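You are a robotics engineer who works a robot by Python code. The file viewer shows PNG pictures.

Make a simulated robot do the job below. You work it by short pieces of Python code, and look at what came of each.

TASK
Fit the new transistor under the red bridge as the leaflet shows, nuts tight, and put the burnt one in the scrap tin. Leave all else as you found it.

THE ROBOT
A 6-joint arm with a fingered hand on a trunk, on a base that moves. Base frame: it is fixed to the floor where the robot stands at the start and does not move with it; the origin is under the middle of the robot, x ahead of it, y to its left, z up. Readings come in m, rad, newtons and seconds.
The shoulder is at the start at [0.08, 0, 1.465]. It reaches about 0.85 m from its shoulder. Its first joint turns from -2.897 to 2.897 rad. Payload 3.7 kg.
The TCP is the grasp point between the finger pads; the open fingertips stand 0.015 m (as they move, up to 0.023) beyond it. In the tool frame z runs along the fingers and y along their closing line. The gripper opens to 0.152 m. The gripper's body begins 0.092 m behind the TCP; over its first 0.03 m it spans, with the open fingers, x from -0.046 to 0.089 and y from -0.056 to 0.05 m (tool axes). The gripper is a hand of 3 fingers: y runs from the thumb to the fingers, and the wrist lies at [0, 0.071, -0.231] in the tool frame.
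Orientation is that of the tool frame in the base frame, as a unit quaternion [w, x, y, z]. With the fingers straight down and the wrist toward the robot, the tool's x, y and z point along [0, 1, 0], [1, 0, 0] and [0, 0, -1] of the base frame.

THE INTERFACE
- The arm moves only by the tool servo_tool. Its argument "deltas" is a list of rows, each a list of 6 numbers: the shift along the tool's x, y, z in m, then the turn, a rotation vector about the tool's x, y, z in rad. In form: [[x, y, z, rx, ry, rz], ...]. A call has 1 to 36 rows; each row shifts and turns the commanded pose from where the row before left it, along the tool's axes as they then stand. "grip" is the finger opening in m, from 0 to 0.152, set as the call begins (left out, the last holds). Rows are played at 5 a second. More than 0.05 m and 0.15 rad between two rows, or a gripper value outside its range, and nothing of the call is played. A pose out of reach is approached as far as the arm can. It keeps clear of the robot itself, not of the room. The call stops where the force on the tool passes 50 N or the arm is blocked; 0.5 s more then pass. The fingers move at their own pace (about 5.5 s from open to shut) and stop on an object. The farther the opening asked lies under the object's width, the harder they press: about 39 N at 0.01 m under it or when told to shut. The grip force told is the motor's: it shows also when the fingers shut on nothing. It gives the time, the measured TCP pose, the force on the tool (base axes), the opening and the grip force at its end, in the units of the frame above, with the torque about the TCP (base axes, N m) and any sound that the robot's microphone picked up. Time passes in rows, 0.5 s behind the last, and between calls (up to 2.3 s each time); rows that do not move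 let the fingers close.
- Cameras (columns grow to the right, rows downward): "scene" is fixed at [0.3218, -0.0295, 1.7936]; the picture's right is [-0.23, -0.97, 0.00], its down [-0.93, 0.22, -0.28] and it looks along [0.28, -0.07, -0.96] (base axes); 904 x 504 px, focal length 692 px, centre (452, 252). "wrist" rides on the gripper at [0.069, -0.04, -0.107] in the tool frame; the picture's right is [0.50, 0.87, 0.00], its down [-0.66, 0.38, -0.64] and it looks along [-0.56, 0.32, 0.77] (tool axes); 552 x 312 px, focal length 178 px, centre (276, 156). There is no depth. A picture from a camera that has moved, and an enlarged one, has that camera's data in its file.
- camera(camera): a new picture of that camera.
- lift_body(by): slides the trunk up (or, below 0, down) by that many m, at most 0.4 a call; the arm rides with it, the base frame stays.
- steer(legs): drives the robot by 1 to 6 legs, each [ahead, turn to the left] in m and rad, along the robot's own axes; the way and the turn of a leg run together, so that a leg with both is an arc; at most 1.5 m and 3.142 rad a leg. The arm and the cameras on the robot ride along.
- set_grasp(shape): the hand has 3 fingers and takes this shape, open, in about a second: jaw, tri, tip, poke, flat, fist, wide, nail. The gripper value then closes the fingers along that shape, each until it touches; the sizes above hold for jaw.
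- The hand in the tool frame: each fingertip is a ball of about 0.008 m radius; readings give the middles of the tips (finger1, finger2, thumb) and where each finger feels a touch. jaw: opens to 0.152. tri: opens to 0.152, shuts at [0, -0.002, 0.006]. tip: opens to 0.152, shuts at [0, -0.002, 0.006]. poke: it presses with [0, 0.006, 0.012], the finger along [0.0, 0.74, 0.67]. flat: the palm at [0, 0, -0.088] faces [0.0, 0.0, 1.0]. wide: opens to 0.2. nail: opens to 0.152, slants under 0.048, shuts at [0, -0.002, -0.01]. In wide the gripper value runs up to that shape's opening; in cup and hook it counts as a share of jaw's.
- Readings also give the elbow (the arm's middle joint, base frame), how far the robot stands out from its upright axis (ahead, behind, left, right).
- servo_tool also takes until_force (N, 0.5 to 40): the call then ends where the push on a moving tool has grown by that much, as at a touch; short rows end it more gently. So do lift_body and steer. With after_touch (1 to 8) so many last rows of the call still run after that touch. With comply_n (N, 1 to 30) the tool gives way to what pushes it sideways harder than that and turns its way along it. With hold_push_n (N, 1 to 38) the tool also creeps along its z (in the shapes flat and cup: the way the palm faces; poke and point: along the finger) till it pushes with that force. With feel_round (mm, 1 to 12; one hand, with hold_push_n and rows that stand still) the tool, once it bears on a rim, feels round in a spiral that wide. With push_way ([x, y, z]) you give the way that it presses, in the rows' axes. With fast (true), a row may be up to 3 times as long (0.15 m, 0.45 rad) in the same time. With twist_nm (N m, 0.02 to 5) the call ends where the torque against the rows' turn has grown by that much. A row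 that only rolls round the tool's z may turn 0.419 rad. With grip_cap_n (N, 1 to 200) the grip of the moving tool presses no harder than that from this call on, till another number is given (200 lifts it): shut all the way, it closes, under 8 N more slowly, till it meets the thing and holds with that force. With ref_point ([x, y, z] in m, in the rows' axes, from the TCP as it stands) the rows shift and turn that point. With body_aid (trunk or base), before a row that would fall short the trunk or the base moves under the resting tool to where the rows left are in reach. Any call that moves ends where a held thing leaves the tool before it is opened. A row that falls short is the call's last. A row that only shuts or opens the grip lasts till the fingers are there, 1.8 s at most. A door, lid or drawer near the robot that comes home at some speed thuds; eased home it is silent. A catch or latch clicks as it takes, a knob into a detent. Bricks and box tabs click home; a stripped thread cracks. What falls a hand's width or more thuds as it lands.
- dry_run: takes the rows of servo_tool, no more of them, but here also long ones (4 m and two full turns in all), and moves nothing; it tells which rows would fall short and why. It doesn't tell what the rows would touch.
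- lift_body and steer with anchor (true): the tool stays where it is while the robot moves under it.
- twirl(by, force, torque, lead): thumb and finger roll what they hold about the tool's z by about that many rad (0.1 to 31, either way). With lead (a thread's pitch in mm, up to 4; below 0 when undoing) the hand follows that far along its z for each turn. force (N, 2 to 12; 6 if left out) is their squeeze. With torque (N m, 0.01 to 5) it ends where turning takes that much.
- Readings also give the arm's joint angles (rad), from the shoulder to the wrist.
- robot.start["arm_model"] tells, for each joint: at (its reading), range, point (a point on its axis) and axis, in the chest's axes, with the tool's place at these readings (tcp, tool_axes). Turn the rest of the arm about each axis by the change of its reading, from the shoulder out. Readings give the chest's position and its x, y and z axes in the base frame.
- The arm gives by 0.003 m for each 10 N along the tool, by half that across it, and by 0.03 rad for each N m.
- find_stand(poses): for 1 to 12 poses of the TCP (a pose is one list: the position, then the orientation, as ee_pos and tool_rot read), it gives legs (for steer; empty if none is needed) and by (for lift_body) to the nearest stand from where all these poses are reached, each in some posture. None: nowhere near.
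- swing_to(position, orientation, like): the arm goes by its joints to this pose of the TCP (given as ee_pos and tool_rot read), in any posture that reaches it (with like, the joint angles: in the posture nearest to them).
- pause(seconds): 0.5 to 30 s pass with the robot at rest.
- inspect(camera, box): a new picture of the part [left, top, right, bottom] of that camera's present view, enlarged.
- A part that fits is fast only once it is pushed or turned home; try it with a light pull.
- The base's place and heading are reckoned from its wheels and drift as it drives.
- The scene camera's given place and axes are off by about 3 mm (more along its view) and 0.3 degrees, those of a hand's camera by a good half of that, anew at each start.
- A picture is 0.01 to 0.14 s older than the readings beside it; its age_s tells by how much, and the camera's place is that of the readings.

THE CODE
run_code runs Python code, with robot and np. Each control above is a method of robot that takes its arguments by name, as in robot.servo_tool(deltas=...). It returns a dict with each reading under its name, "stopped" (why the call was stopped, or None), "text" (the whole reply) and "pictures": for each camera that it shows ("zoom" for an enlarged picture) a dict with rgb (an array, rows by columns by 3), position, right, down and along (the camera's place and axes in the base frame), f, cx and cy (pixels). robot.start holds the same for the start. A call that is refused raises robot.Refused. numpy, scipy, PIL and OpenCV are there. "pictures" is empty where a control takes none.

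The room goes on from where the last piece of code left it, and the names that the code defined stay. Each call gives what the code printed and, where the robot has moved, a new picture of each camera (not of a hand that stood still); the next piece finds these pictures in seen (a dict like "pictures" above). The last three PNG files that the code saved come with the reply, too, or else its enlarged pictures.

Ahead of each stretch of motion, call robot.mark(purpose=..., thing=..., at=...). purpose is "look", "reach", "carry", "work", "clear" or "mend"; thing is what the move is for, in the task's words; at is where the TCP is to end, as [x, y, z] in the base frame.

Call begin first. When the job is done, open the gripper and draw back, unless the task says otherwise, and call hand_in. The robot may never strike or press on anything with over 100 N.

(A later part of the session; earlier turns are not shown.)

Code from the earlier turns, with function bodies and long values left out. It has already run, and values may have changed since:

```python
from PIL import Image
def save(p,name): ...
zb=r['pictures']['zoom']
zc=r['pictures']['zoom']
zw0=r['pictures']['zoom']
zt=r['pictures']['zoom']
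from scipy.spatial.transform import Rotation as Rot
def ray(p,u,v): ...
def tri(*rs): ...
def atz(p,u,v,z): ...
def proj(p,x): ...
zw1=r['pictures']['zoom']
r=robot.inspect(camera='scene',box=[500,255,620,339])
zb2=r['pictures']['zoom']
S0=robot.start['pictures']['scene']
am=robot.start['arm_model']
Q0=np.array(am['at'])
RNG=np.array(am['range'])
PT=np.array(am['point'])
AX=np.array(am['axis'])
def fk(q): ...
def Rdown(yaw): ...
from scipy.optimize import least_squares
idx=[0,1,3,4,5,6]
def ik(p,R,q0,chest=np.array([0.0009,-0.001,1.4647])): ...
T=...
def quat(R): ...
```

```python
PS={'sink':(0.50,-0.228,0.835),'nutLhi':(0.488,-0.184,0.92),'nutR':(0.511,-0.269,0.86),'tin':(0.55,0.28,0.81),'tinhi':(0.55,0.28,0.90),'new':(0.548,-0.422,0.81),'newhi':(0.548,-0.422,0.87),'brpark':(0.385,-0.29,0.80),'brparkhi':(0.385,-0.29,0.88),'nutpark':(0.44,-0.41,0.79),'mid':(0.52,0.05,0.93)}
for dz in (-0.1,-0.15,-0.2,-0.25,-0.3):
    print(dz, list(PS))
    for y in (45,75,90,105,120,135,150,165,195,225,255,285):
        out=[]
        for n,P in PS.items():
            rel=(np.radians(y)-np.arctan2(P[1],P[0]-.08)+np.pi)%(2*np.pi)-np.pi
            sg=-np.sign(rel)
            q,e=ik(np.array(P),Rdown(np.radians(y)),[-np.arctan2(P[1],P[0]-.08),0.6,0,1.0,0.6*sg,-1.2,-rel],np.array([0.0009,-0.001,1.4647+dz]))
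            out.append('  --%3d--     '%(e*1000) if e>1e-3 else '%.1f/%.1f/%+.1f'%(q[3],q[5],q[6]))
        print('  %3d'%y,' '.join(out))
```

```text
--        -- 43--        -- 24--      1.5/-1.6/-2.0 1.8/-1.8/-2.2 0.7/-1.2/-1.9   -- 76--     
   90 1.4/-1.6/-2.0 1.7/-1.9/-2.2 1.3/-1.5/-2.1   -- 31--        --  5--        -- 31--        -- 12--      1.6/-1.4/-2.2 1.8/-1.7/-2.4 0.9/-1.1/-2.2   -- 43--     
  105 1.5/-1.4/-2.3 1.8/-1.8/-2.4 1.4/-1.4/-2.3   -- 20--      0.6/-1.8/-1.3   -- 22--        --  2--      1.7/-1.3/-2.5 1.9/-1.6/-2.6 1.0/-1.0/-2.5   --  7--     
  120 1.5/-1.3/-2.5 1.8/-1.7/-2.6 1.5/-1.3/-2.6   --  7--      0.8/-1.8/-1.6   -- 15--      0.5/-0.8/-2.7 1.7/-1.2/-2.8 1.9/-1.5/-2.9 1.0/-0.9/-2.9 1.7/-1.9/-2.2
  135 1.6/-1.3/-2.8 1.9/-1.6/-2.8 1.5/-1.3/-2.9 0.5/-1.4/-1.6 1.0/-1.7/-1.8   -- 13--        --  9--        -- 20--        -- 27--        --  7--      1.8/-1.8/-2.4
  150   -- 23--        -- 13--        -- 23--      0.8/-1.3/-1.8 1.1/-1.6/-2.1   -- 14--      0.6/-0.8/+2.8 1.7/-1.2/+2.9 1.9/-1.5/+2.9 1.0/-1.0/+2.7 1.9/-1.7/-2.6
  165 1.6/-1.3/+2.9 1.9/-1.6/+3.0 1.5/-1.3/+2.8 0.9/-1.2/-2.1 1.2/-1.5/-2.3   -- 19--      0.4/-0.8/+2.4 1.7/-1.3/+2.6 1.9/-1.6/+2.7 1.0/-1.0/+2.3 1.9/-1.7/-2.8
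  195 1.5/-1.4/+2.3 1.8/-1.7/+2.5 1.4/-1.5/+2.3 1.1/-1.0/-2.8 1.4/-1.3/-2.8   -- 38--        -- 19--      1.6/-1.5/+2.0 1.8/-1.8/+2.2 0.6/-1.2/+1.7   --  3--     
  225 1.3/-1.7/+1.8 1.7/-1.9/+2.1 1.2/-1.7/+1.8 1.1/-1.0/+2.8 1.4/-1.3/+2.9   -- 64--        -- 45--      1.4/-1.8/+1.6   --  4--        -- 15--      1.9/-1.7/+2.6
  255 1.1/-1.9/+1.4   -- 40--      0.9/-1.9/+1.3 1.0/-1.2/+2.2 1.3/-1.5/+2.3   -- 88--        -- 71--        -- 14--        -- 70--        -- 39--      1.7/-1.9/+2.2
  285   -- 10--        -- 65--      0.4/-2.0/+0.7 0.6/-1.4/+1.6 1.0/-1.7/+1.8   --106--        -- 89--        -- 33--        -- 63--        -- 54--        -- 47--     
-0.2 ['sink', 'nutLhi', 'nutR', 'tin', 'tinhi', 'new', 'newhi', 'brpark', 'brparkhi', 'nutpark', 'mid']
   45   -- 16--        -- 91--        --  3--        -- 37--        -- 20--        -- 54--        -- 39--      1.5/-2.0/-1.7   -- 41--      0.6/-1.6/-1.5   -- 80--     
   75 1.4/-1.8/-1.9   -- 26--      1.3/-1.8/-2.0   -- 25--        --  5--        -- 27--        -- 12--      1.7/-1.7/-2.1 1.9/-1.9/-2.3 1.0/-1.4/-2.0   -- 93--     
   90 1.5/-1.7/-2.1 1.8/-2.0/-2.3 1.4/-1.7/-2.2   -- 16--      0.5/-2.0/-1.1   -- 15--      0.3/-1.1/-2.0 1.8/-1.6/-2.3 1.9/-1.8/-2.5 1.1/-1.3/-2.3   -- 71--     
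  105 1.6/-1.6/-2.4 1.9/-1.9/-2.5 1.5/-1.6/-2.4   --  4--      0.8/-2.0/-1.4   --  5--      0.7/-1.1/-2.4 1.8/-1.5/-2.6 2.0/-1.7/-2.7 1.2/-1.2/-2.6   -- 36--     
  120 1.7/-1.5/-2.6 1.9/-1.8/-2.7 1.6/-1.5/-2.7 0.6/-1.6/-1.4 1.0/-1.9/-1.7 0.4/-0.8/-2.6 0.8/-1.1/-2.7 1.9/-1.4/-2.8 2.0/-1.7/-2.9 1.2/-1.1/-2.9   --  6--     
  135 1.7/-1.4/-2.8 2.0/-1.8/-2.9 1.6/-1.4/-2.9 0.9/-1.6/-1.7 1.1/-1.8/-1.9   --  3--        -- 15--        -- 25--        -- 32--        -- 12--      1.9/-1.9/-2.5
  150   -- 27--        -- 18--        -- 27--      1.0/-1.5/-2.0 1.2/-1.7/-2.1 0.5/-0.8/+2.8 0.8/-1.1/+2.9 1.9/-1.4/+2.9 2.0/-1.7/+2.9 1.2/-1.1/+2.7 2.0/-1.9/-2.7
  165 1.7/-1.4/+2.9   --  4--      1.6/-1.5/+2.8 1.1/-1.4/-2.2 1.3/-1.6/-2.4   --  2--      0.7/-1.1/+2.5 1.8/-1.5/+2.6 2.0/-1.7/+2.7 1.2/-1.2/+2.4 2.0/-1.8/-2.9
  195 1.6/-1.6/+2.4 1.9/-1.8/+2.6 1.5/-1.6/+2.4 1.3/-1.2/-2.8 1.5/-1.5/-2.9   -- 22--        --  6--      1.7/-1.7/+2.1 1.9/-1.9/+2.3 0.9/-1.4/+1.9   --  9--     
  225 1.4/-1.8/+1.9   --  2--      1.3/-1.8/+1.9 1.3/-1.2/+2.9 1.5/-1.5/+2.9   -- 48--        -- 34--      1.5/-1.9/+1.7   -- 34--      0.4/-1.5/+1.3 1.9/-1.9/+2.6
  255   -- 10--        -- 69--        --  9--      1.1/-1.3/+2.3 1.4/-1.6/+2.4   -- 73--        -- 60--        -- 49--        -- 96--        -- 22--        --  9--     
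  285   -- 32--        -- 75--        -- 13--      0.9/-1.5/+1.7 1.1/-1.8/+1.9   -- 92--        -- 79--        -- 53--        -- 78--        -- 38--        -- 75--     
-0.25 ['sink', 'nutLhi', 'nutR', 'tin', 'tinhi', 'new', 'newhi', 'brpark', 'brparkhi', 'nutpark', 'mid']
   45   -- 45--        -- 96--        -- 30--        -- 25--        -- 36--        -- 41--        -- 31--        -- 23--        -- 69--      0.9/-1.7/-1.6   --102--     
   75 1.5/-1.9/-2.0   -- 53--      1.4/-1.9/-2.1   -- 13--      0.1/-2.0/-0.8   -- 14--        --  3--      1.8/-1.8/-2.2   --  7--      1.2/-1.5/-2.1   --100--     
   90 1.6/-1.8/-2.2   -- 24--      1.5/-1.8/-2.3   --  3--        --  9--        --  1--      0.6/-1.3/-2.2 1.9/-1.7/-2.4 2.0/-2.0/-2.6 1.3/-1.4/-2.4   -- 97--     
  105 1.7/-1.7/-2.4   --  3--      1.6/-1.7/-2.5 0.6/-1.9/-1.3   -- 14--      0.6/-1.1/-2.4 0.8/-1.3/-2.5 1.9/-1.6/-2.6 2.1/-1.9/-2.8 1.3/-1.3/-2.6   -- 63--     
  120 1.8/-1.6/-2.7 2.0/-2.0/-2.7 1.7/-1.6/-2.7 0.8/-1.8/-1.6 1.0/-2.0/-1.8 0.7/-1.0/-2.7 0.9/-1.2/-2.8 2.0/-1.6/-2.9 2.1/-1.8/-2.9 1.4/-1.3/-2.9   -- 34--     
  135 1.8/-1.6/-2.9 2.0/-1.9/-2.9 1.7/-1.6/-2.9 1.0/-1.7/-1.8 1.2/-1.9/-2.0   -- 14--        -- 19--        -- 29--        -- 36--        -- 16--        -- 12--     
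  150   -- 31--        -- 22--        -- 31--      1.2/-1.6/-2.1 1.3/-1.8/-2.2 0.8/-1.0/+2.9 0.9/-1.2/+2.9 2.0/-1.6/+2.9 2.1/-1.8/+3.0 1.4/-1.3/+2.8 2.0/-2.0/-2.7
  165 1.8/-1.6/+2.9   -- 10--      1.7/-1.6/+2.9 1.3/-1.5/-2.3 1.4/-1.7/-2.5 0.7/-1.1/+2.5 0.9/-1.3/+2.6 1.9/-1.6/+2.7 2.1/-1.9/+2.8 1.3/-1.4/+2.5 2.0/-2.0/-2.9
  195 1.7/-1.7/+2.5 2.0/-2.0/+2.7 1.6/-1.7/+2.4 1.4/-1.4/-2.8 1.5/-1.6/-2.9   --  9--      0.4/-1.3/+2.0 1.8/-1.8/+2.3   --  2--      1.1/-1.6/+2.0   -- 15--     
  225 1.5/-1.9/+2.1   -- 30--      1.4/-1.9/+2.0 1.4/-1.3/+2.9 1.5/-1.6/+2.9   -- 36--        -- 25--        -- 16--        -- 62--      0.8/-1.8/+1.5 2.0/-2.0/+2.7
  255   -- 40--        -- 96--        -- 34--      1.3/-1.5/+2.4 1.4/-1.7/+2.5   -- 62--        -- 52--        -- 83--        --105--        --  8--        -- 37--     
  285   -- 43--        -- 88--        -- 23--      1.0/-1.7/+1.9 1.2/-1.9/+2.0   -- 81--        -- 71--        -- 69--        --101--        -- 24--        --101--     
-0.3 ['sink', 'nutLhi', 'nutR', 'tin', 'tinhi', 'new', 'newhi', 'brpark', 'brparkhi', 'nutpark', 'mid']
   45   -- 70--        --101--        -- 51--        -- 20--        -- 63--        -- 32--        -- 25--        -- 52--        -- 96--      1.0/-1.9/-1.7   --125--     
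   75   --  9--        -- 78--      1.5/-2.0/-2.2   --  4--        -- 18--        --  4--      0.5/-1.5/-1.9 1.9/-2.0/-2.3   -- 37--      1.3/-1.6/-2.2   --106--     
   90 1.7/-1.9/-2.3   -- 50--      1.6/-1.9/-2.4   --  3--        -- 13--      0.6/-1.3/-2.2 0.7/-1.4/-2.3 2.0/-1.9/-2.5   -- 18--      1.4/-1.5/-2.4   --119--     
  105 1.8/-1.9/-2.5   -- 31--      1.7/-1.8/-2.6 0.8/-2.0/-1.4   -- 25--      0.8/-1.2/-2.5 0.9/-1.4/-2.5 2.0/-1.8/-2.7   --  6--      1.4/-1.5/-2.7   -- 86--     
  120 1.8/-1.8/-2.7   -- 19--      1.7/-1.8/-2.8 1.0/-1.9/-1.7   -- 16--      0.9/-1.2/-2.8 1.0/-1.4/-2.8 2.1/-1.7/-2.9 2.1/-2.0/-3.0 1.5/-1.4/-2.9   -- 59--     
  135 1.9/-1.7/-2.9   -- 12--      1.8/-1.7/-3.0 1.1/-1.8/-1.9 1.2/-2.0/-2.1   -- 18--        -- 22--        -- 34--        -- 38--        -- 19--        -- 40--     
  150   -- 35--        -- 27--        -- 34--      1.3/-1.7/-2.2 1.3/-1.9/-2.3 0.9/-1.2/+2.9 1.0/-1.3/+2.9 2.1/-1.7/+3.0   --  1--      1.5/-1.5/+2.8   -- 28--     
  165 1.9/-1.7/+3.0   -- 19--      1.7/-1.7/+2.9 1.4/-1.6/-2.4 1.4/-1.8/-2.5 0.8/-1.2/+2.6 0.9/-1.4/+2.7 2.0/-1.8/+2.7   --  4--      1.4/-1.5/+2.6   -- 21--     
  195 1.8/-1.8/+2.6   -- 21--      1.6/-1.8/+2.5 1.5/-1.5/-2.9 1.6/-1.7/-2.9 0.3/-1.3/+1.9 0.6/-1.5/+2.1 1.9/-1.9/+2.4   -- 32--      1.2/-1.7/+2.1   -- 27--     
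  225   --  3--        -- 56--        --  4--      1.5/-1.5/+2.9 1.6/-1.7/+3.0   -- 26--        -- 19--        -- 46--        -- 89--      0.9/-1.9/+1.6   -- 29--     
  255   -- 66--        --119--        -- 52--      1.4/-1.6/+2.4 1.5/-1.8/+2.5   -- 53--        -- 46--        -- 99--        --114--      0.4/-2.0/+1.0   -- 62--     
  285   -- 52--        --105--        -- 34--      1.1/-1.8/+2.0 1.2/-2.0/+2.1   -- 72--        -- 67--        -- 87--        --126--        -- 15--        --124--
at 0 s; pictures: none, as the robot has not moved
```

```python
from scipy.spatial.transform import Slerp
def Rq(q): return Rot.from_quat([q[1],q[2],q[3],q[0]]).as_matrix()
last=robot.start
CMD=[np.array(last['ee_pos']),Rq(last['tool_rot'])]
def yaw_of(R): return np.degrees(np.arctan2(R[1,1],R[0,1]))
def RD(d): return Rdown(np.radians(d))
def plan(wps,step=0.04,rstep=0.13,start=None,smooth=0):
    p,R=start or CMD
    poses=[(np.array(p),R)]
    for w in wps:
        P=np.array(w[0],float);RR=R if w[1] is None else (RD(w[1]) if np.isscalar(w[1]) else w[1])
        st=w[2] if len(w)>2 else step
        rv=Rot.from_matrix(R.T@RR).as_rotvec()
        n=max(1,int(np.ceil(max(np.linalg.norm(P-p)/st,np.linalg.norm(rv)/rstep)-1e-6)))
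        for i in range(1,n+1): poses.append((p+(P-p)*i/n,R@Rot.from_rotvec(rv*i/n).as_matrix()))
        p,R=P,RR
    rows=[]
    for (a,A),(b,B) in zip(poses[:-1],poses[1:]):
        rows.append([float(x) for x in np.r_[A.T@(b-a),Rot.from_matrix(A.T@B).as_rotvec()]])
    return rows,[p,R]
def show(r,full=False):
    global last
    last=r
    if full: print(r['text'])
    R=Rq(r['tool_rot'])
    print('>> t',r['t'],'pos',np.array(r['ee_pos']),'yaw %.2f'%yaw_of(R),'z',R[:,2],'cmd-meas mm',(CMD[0]-r['ee_pos'])*1000,'F',r['wrist_force'],'w',r['width'],'ff',r['finger_force'],'stop',r['stopped'])
def go(wps,step=0.04,rstep=0.13,hold=0,full=True,**kw):
    global CMD
    rows,end=plan(wps,step,rstep)
    rows+= [[0.]*6]*hold
    r=robot.servo_tool(deltas=rows,**kw)
    CMD=end
    show(r,full)
    if r['stopped']: sync()
    return r
def sync():
    global CMD
    CMD=[np.array(last['ee_pos']),Rq(last['tool_rot'])]
wps=[((0.511,-0.269,1.01),90)]
rows,_=plan(wps)
d=robot.dry_run(deltas=rows);print(d['text'])
q=Q0;p,R=CMD
for row in rows:
    p=p+R@row[:3];R=R@Rot.from_rotvec(row[3:]).as_matrix();q,e=ik(p,R,q);print(p,q,round(e,4))
```

```text
every row is in reach
fingertips at the last pose, as now bent (base frame): [[0.439, -0.226, 1.003], [0.585, -0.226, 1.003], [0.512, -0.352, 1.003]]
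[ 0.2489 -0.3795  0.9497] [ 0.9993  0.436   0.      1.3063 -0.6847 -1.9883 -1.3273] 0.0
[ 0.2708 -0.3703  0.9547] [ 0.9384  0.4271  0.      1.3402 -0.7004 -1.9699 -1.3941] 0.0
[ 0.2926 -0.3611  0.9598] [ 0.879   0.4225  0.      1.3668 -0.7124 -1.9477 -1.4591] 0.0
[ 0.3145 -0.3519  0.9648] [ 0.8215  0.422   0.      1.3867 -0.7208 -1.9218 -1.5226] 0.0
[ 0.3363 -0.3427  0.9698] [ 0.7663  0.4253  0.      1.4003 -0.7256 -1.8925 -1.5851] 0.0
[ 0.3581 -0.3335  0.9748] [ 0.7136  0.4322  0.      1.408  -0.7266 -1.8597 -1.647 ] 0.0
[ 0.38   -0.3242  0.9799] [ 0.6638  0.4424  0.      1.4101 -0.7239 -1.8237 -1.7086] 0.0
[ 0.4018 -0.315   0.9849] [ 0.617   0.4558  0.      1.4066 -0.7173 -1.7844 -1.7703] 0.0
[ 0.4236 -0.3058  0.9899] [ 0.5733  0.4723  0.      1.3978 -0.7068 -1.742  -1.8324] 0.0
[ 0.4455 -0.2966  0.9949] [ 0.5327  0.4917  0.      1.3836 -0.6923 -1.6967 -1.8952] 0.0
[ 0.4673 -0.2874  1.    ] [ 0.4955  0.514   0.      1.3638 -0.6737 -1.6484 -1.959 ] 0.0
[ 0.4892 -0.2782  1.005 ] [ 0.4614  0.5393  0.      1.3382 -0.651  -1.5974 -2.0242] 0.0
[ 0.511 -0.269  1.01 ] [ 0.4304  0.5676  0.      1.3065 -0.624  -1.5437 -2.0911] 0.0
at 0 s; pictures: scene, wrist
```

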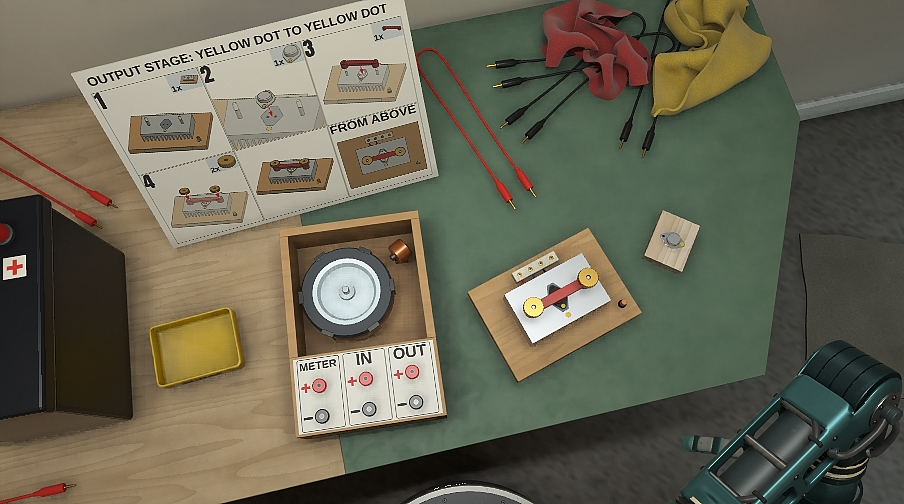

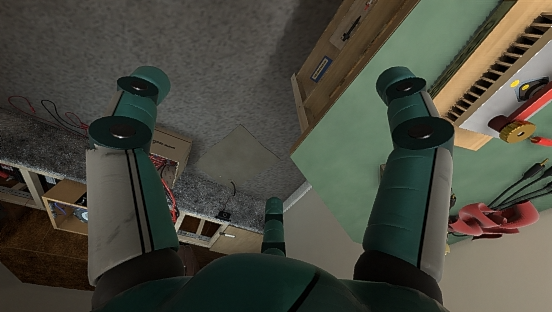

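```python
zboard=robot.inspect(camera='scene',box=[440,200,760,400])['pictures']['zoom']
CMD=[np.array(last['ee_pos']),RD(0)]
robot.mark(purpose='reach',thing='right nut',at=[0.511,-0.269,0.86])
r=robot.set_grasp(shape='nail');show(r,True)
r=go(wps,grip=0.044)
r=robot.inspect(camera='wrist',box=[138,78,414,234]); zw2=r['pictures']['zoom']
Image.fromarray(zw2['rgb']).resize((1104,624),Image.LANCZOS).save('a.png')
```

```text
t: 0.9
ee_pos: [0.2271, -0.3886, 0.9447]
tool_rot: [0.001, 0.707, 0.707, 0.0]
wrist_force: [0.6, 0.5, -0.2]
ft_torque: [-0.01, 0.0, 0.01]
width: 0.1519
finger_force: 0.0
shape: nail
fingertips: [[0.0725, 0.0425, 0.006], [-0.0729, 0.0421, 0.0066], [-0.0003, -0.0833, 0.0061]]
joint angles: [1.058, 0.454, 0.0, 1.255, -0.665, -2.002, -1.253]
elbow: [0.1712, -0.1607, 1.1742]
trunk travel left (down, up): [-0.825, 0.015]
robot x, y, heading: [0.0006, -0.003, -0.0]
stands out: [0.357, 0.268, 0.304, 0.473]
chest position: [0.0009, -0.001, 1.4647]
chest axes: [[1.0, 0.0, 0.0], [0.0, 1.0, 0.0001], [0.0, -0.0001, 1.0]]
>> t 0.9 pos [ 0.2271 -0.3886  0.9447] yaw 0.00 z [ 0.0014 -0.0014 -1.    ] cmd-meas mm [ 0.  -0.1  0. ] F [0.6, 0.5, -0.2] w 0.1519 ff 0.0 stop None
t: 4.1
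ee_pos: [0.513, -0.2685, 1.0082]
tool_rot: [-0.002, -0.002, 1.0, -0.001]
wrist_force: [0.0, -0.5, 0.4]
ft_torque: [-0.03, -0.03, -0.01]
width: 0.0423
finger_force: 0.1
shape: nail
fingertips: [[0.0264, 0.0142, -0.0096], [-0.0256, 0.0148, -0.0091], [-0.0002, -0.0297, -0.0102]]
joint angles: [0.426, 0.576, 0.0, 1.285, -0.632, -1.536, -2.082]
elbow: [0.2746, -0.0895, 1.1957]
joints allow a turn about the tool's z of: [1.396, -0.873]
trunk travel left (down, up): [-0.825, 0.015]
robot x, y, heading: [0.0006, -0.003, -0.0]
stands out: [0.589, 0.268, 0.304, 0.349]
chest position: [0.0008, -0.0009, 1.4647]
chest axes: [[1.0, 0.0, 0.0], [0.0, 1.0, 0.0001], [0.0, -0.0001, 1.0]]
>> t 4.1 pos [ 0.513  -0.2685  1.0082] yaw 90.23 z [-0.004 -0.002 -1.   ] cmd-meas mm [-2.  -0.5  1.8] F [0.0, -0.5, 0.4] w 0.0423 ff 0.1 stop None
at 4 s; pictures: scene, wrist, a.png
```

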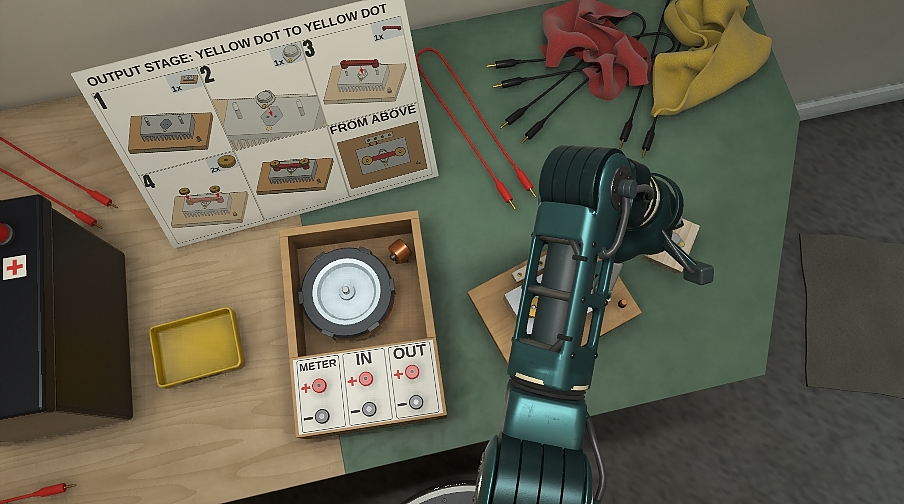

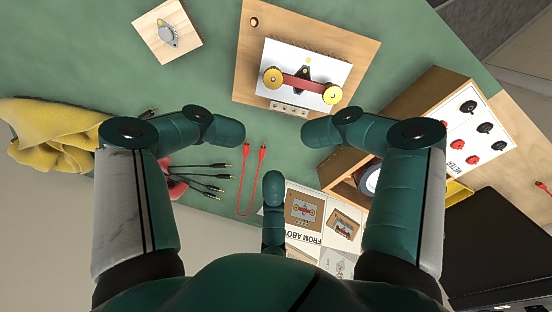

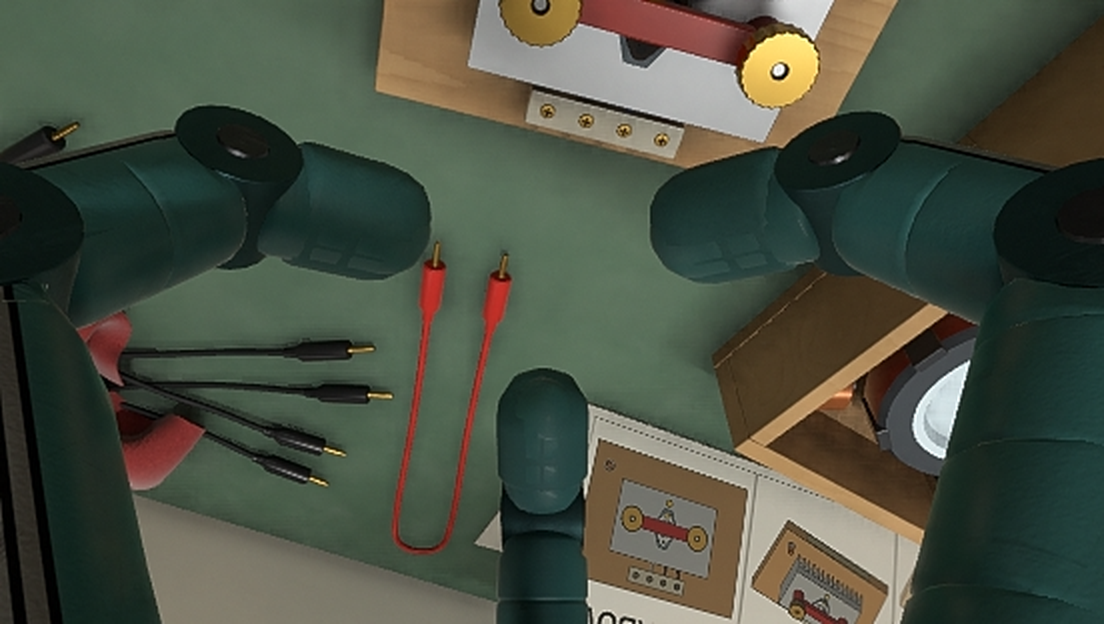

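```python
def zoom(cam,box,name=None,sc=2):
    z=robot.inspect(camera=cam,box=[int(round(b)) for b in box])['pictures']['zoom']
    z['ee']=np.array(last['ee_pos']);z['rot']=last['tool_rot']
    if name:
        h,w=z['rgb'].shape[:2]
        Image.fromarray(z['rgb']).resize((w*sc,h*sc),Image.LANCZOS).save(name)
    return z
w1a=zoom('wrist',[232,34,382,119],'a.png',3)
w1b=zoom('wrist',[112,0,228,66],'b.png',3)
w1c=zoom('wrist',[200,100,350,185],'c.png',3)
print({k:v for k,v in w1a.items() if k!='rgb'})
```

```text
{'position': array([ 0.4436, -0.3069,  1.117 ]), 'right': array([-0.501 ,  0.8655, -0.0024]), 'down': array([0.6645, 0.3865, 0.6396]), 'along': array([ 0.5545,  0.3189, -0.7687]), 'f': 654.3, 'cx': 162.2, 'cy': 447.8, 'age_s': 0.023, 'ee': array([ 0.513 , -0.2685,  1.0082]), 'rot': [-0.002, -0.002, 1.0, -0.001]}
at 4 s; pictures: a.png, b.png, c.png
```

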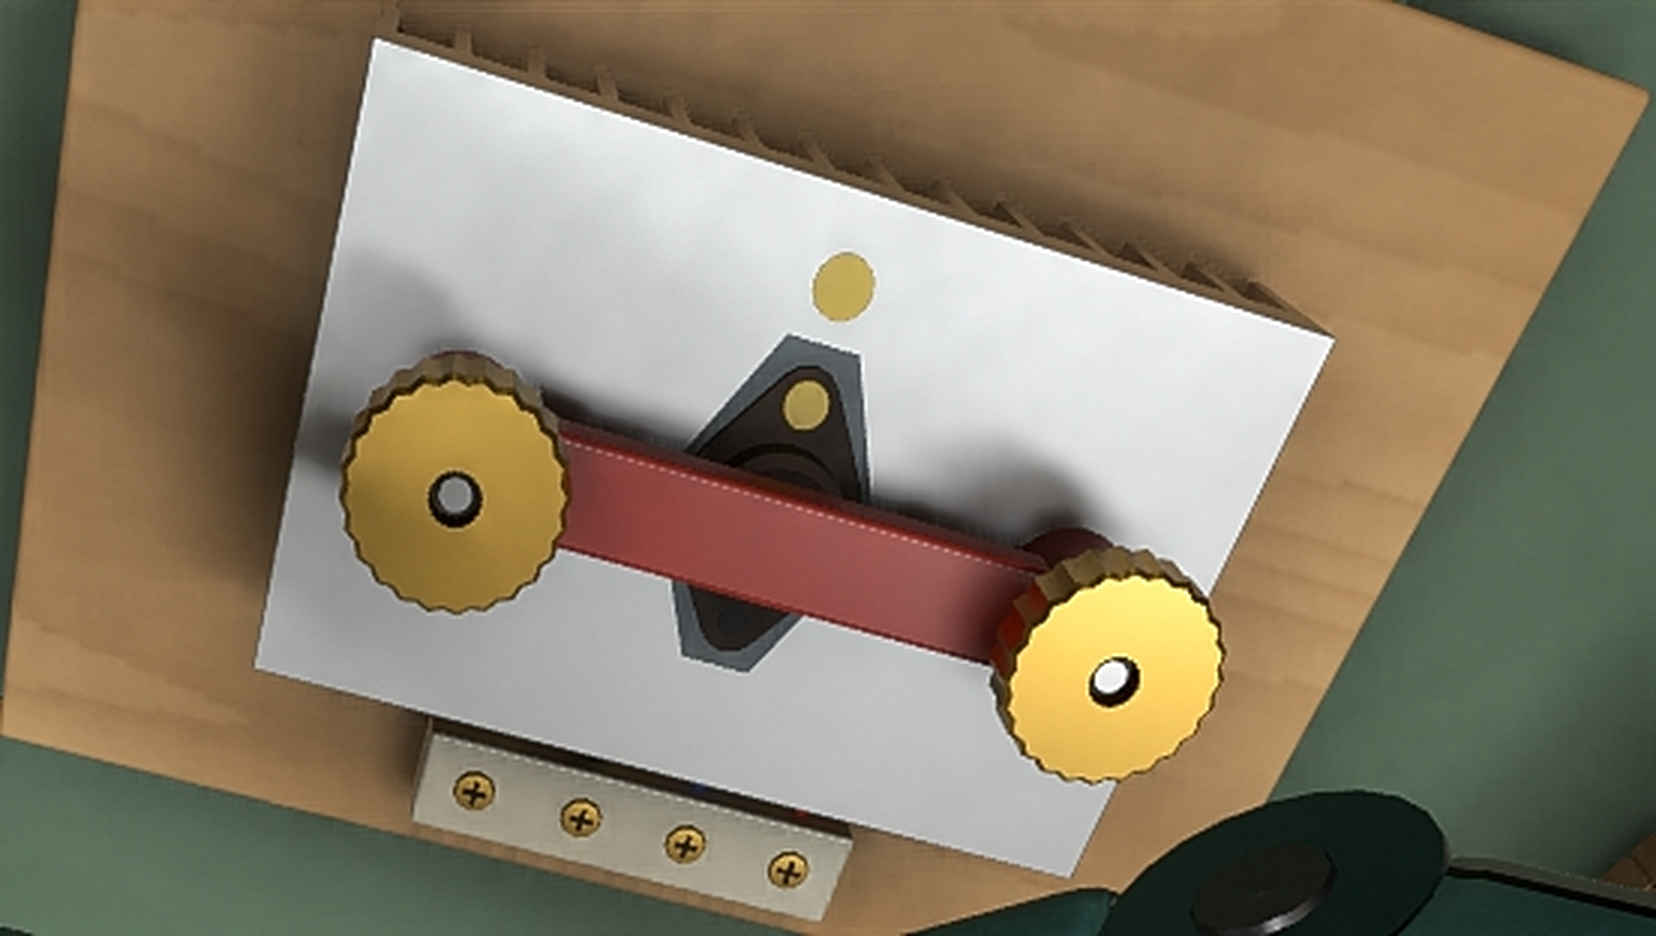

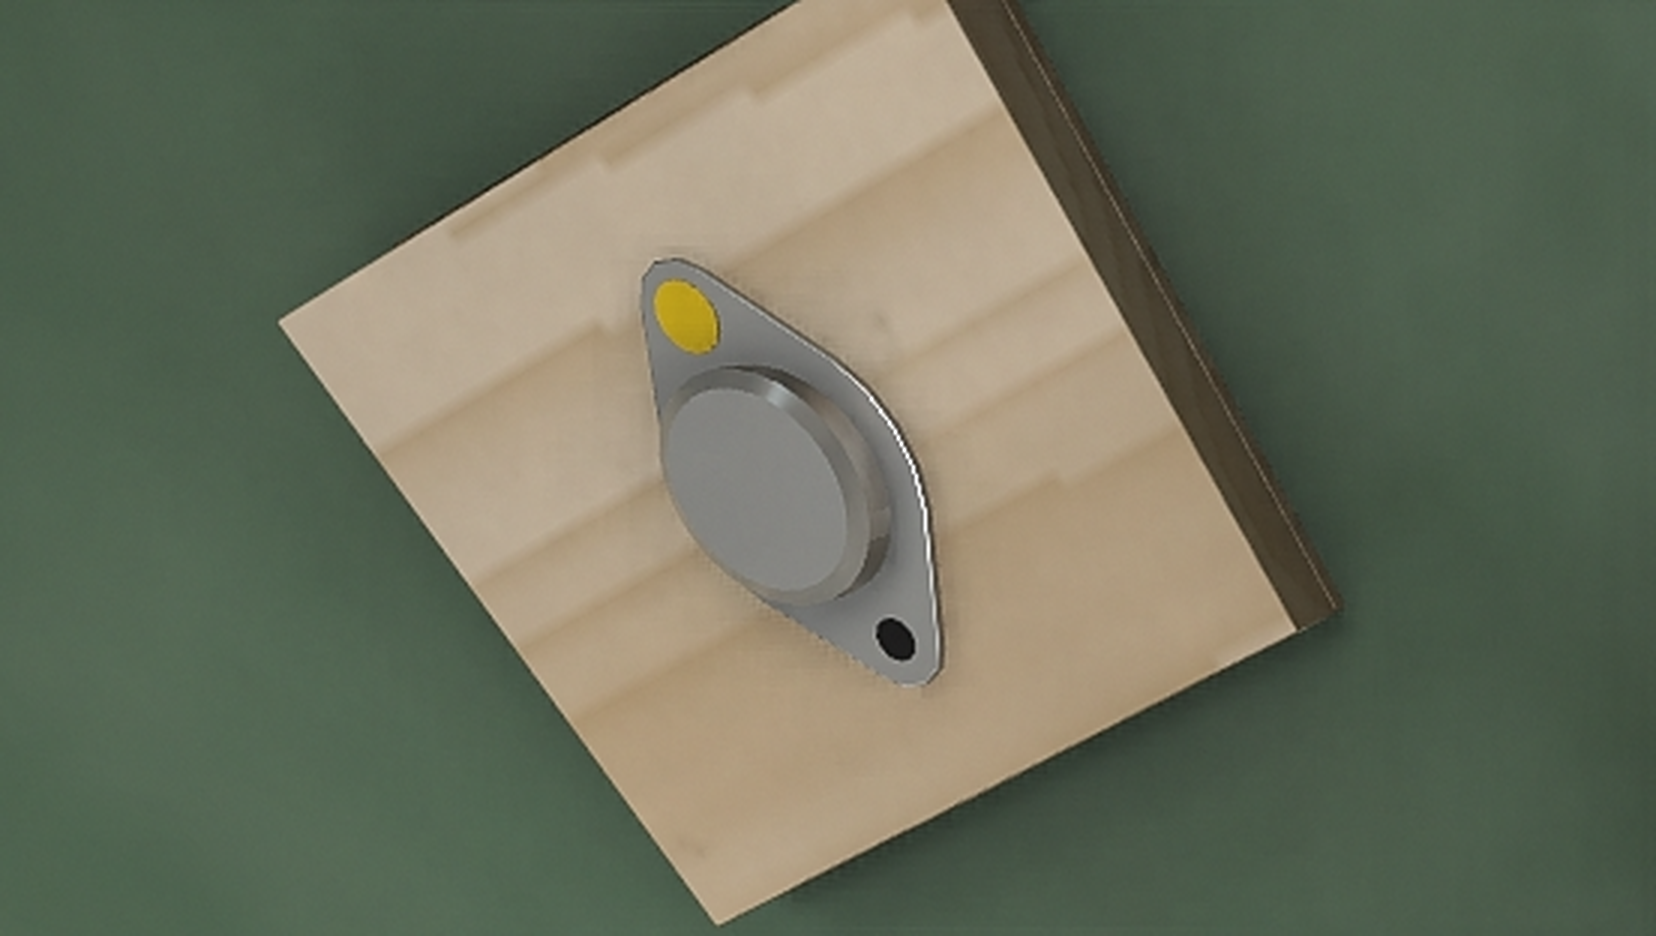

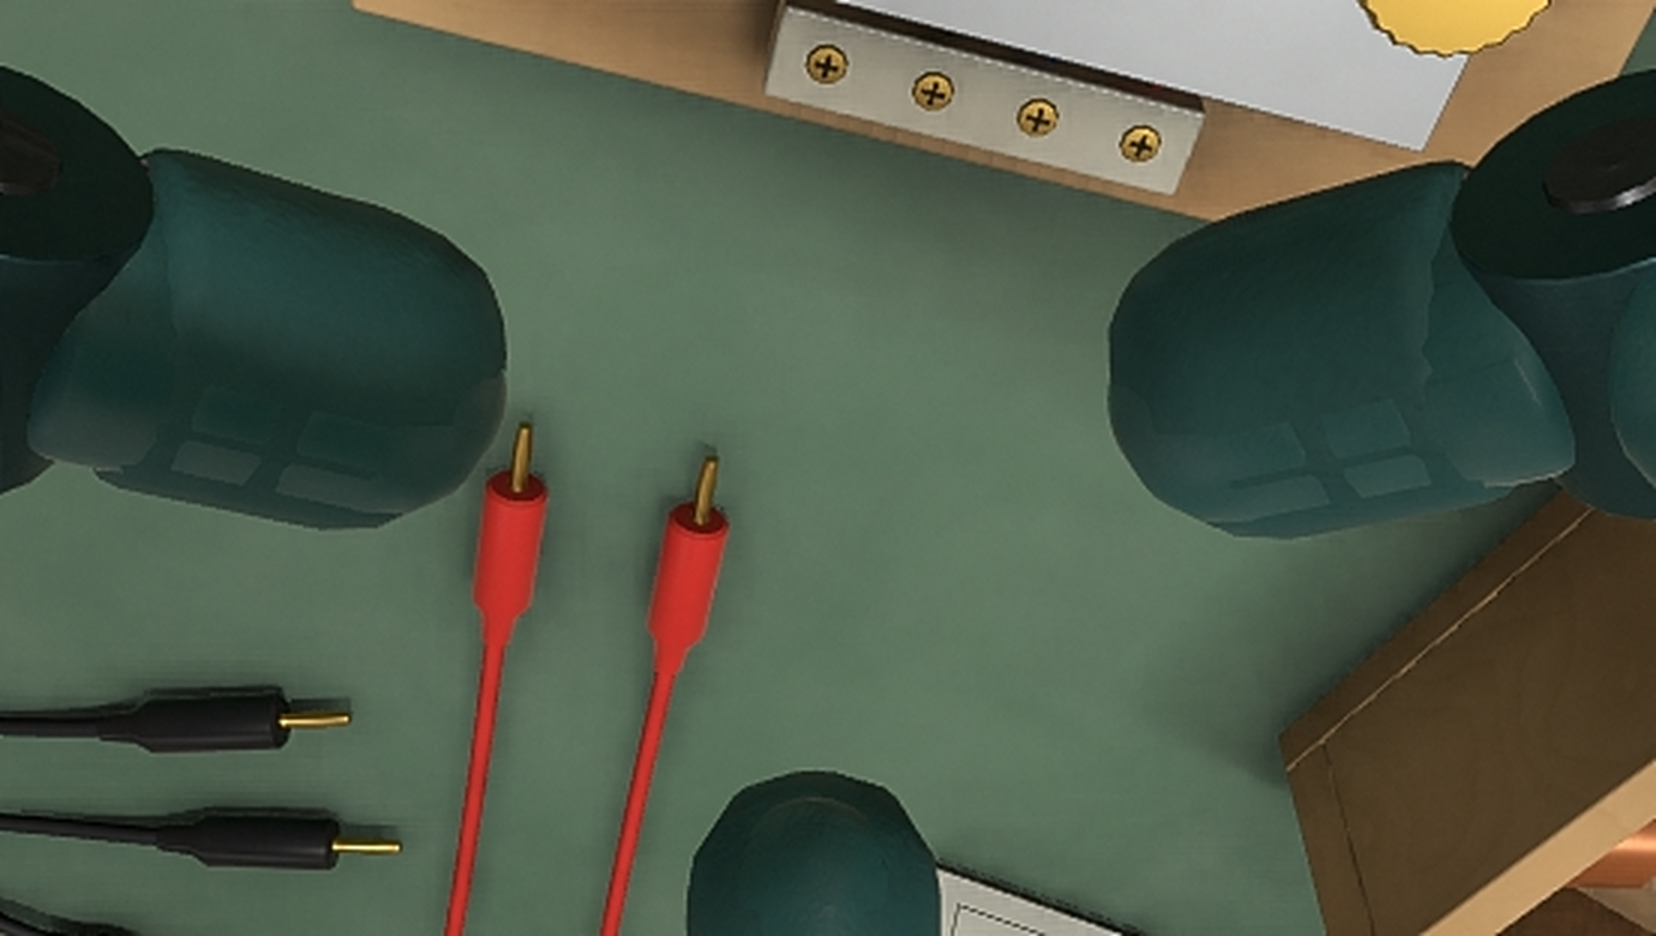

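```python
OBS={}
def ob(view,sc,**kw):
    for n,(u,v) in kw.items(): OBS.setdefault(n,[]).append((view,u/sc,v/sc))
ob(w1a,3,dot=(843,286),tdot=(807,405),nutR=(455,498),nutL=(1114,681),cFR=(374,38),cFL=(1335,340),cBL=(1072,877),cBR=(255,667),m3=(789,333),m4=(860,354),m1=(748,673),m2=(682,655),s4=(474,791),s3=(580,818),s2=(685,845),s1=(788,871))
ob(zb2,2,dot=(1004,717),tdot=(945,610),nutR=(1246,265),nutL=(590,622),cFR=(1518,541),cBL=(238,473),m1=(747,368),m2=(819,330),m3=(1010,646),m4=(938,686),s1=(420,235),s2=(547,167),s3=(674,99),s4=(800,32))
ob(zb,1,cFL=(338,454),cBR=(543,75))
ob(zw1,2,dot=(846,94),tdot=(920,119),nutR=(889,444),cFR=(459,398),m3=(845,134),m4=(905,77))
ob(w1b,3,ny=(686,316),nk=(895,639),ntop=(757,490),b2=(278,321),b1=(718,926),b4=(1297,630))
ob(zc,1,ny=(497,278),nk=(378.5,227),ntop=(448,242),b1=(376,64),b2=(609,163),b4=(260,347))
for n,l in OBS.items():
    x,e=tri(*[ray(*o) for o in l]);print(n,x,np.round(np.array(e)*1000,1))
r=robot.lift_body(by=-0.12);CMD[0]=CMD[0]+[0,0,-0.12];show(r,True)
w2a=zoom('wrist',[200,20,440,190],'a.png',3)
w2b=zoom('wrist',[222,85,332,147],'b.png',3)
```

```text
dot [ 0.4718 -0.2364  0.831 ] [2.  2.3 1.5]
tdot [ 0.4855 -0.2326  0.8331] [1.8 2.2 1.5]
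nutR [ 0.5113 -0.2715  0.8643] [2.  2.6 1.5]
nutL [ 0.4886 -0.1849  0.8587] [0.4 0.4]
cFR [ 0.4781 -0.3021  0.8316] [2.  3.1 1.6]
cFL [ 0.4441 -0.1755  0.8266] [1. 1.]
cBL [ 0.5216 -0.1542  0.827 ] [0.2 0.2]
cBR [ 0.5585 -0.2814  0.8194] [0.8 0.8]
m3 [ 0.4798 -0.2394  0.8312] [1.8 2.4 1.6]
m4 [ 0.4772 -0.2298  0.8308] [1.7 2.3 1.6]
m1 [ 0.5209 -0.2173  0.824 ] [0.1 0.1]
m2 [ 0.5238 -0.2271  0.8231] [0.2 0.2]
s4 [ 0.5653 -0.2393  0.804 ] [0.6 0.6]
s3 [ 0.5603 -0.2216  0.8047] [0.5 0.5]
s2 [ 0.5552 -0.2038  0.8056] [0.4 0.4]
s1 [ 0.5502 -0.1862  0.8065] [0.3 0.3]
ny [ 0.5388 -0.4368  0.8071] [2.7 2.7]
nk [ 0.5639 -0.4219  0.7849] [2.7 2.7]
ntop [ 0.5521 -0.4311  0.8005] [2.8 2.8]
b2 [ 0.5566 -0.4669  0.817 ] [2.4 2.4]
b1 [ 0.6005 -0.4303  0.7961] [2.7 2.7]
b4 [ 0.5462 -0.3898  0.7643] [1.3 1.3]
t: 6.1
ee_pos: [0.5133, -0.2677, 0.8875]
tool_rot: [-0.001, -0.001, 1.0, -0.001]
wrist_force: [-0.4, 0.0, -0.3]
ft_torque: [0.02, 0.01, 0.02]
width: 0.0423
finger_force: 0.0
shape: nail
fingertips: [[0.0264, 0.0142, -0.0096], [-0.0256, 0.0148, -0.0091], [-0.0002, -0.0297, -0.0102]]
joint angles: [0.426, 0.576, 0.0, 1.285, -0.63, -1.536, -2.08]
elbow: [0.2776, -0.0875, 1.0787]
trunk travel left (down, up): [-0.705, 0.135]
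robot x, y, heading: [0.0006, -0.003, -0.0]
stands out: [0.589, 0.268, 0.304, 0.349]
chest position: [0.001, 0.0008, 1.3452]
chest axes: [[1.0, 0.0, 0.0], [0.0, 1.0, 0.0001], [0.0, -0.0001, 1.0]]
>> t 6.1 pos [ 0.5133 -0.2677  0.8875] yaw 90.11 z [-0.002 -0.002 -1.   ] cmd-meas mm [-2.3 -1.3  2.5] F [-0.4, 0.0, -0.3] w 0.0423 ff 0.0 stop None
at 6 s; pictures: scene, wrist, a.png, b.png
```

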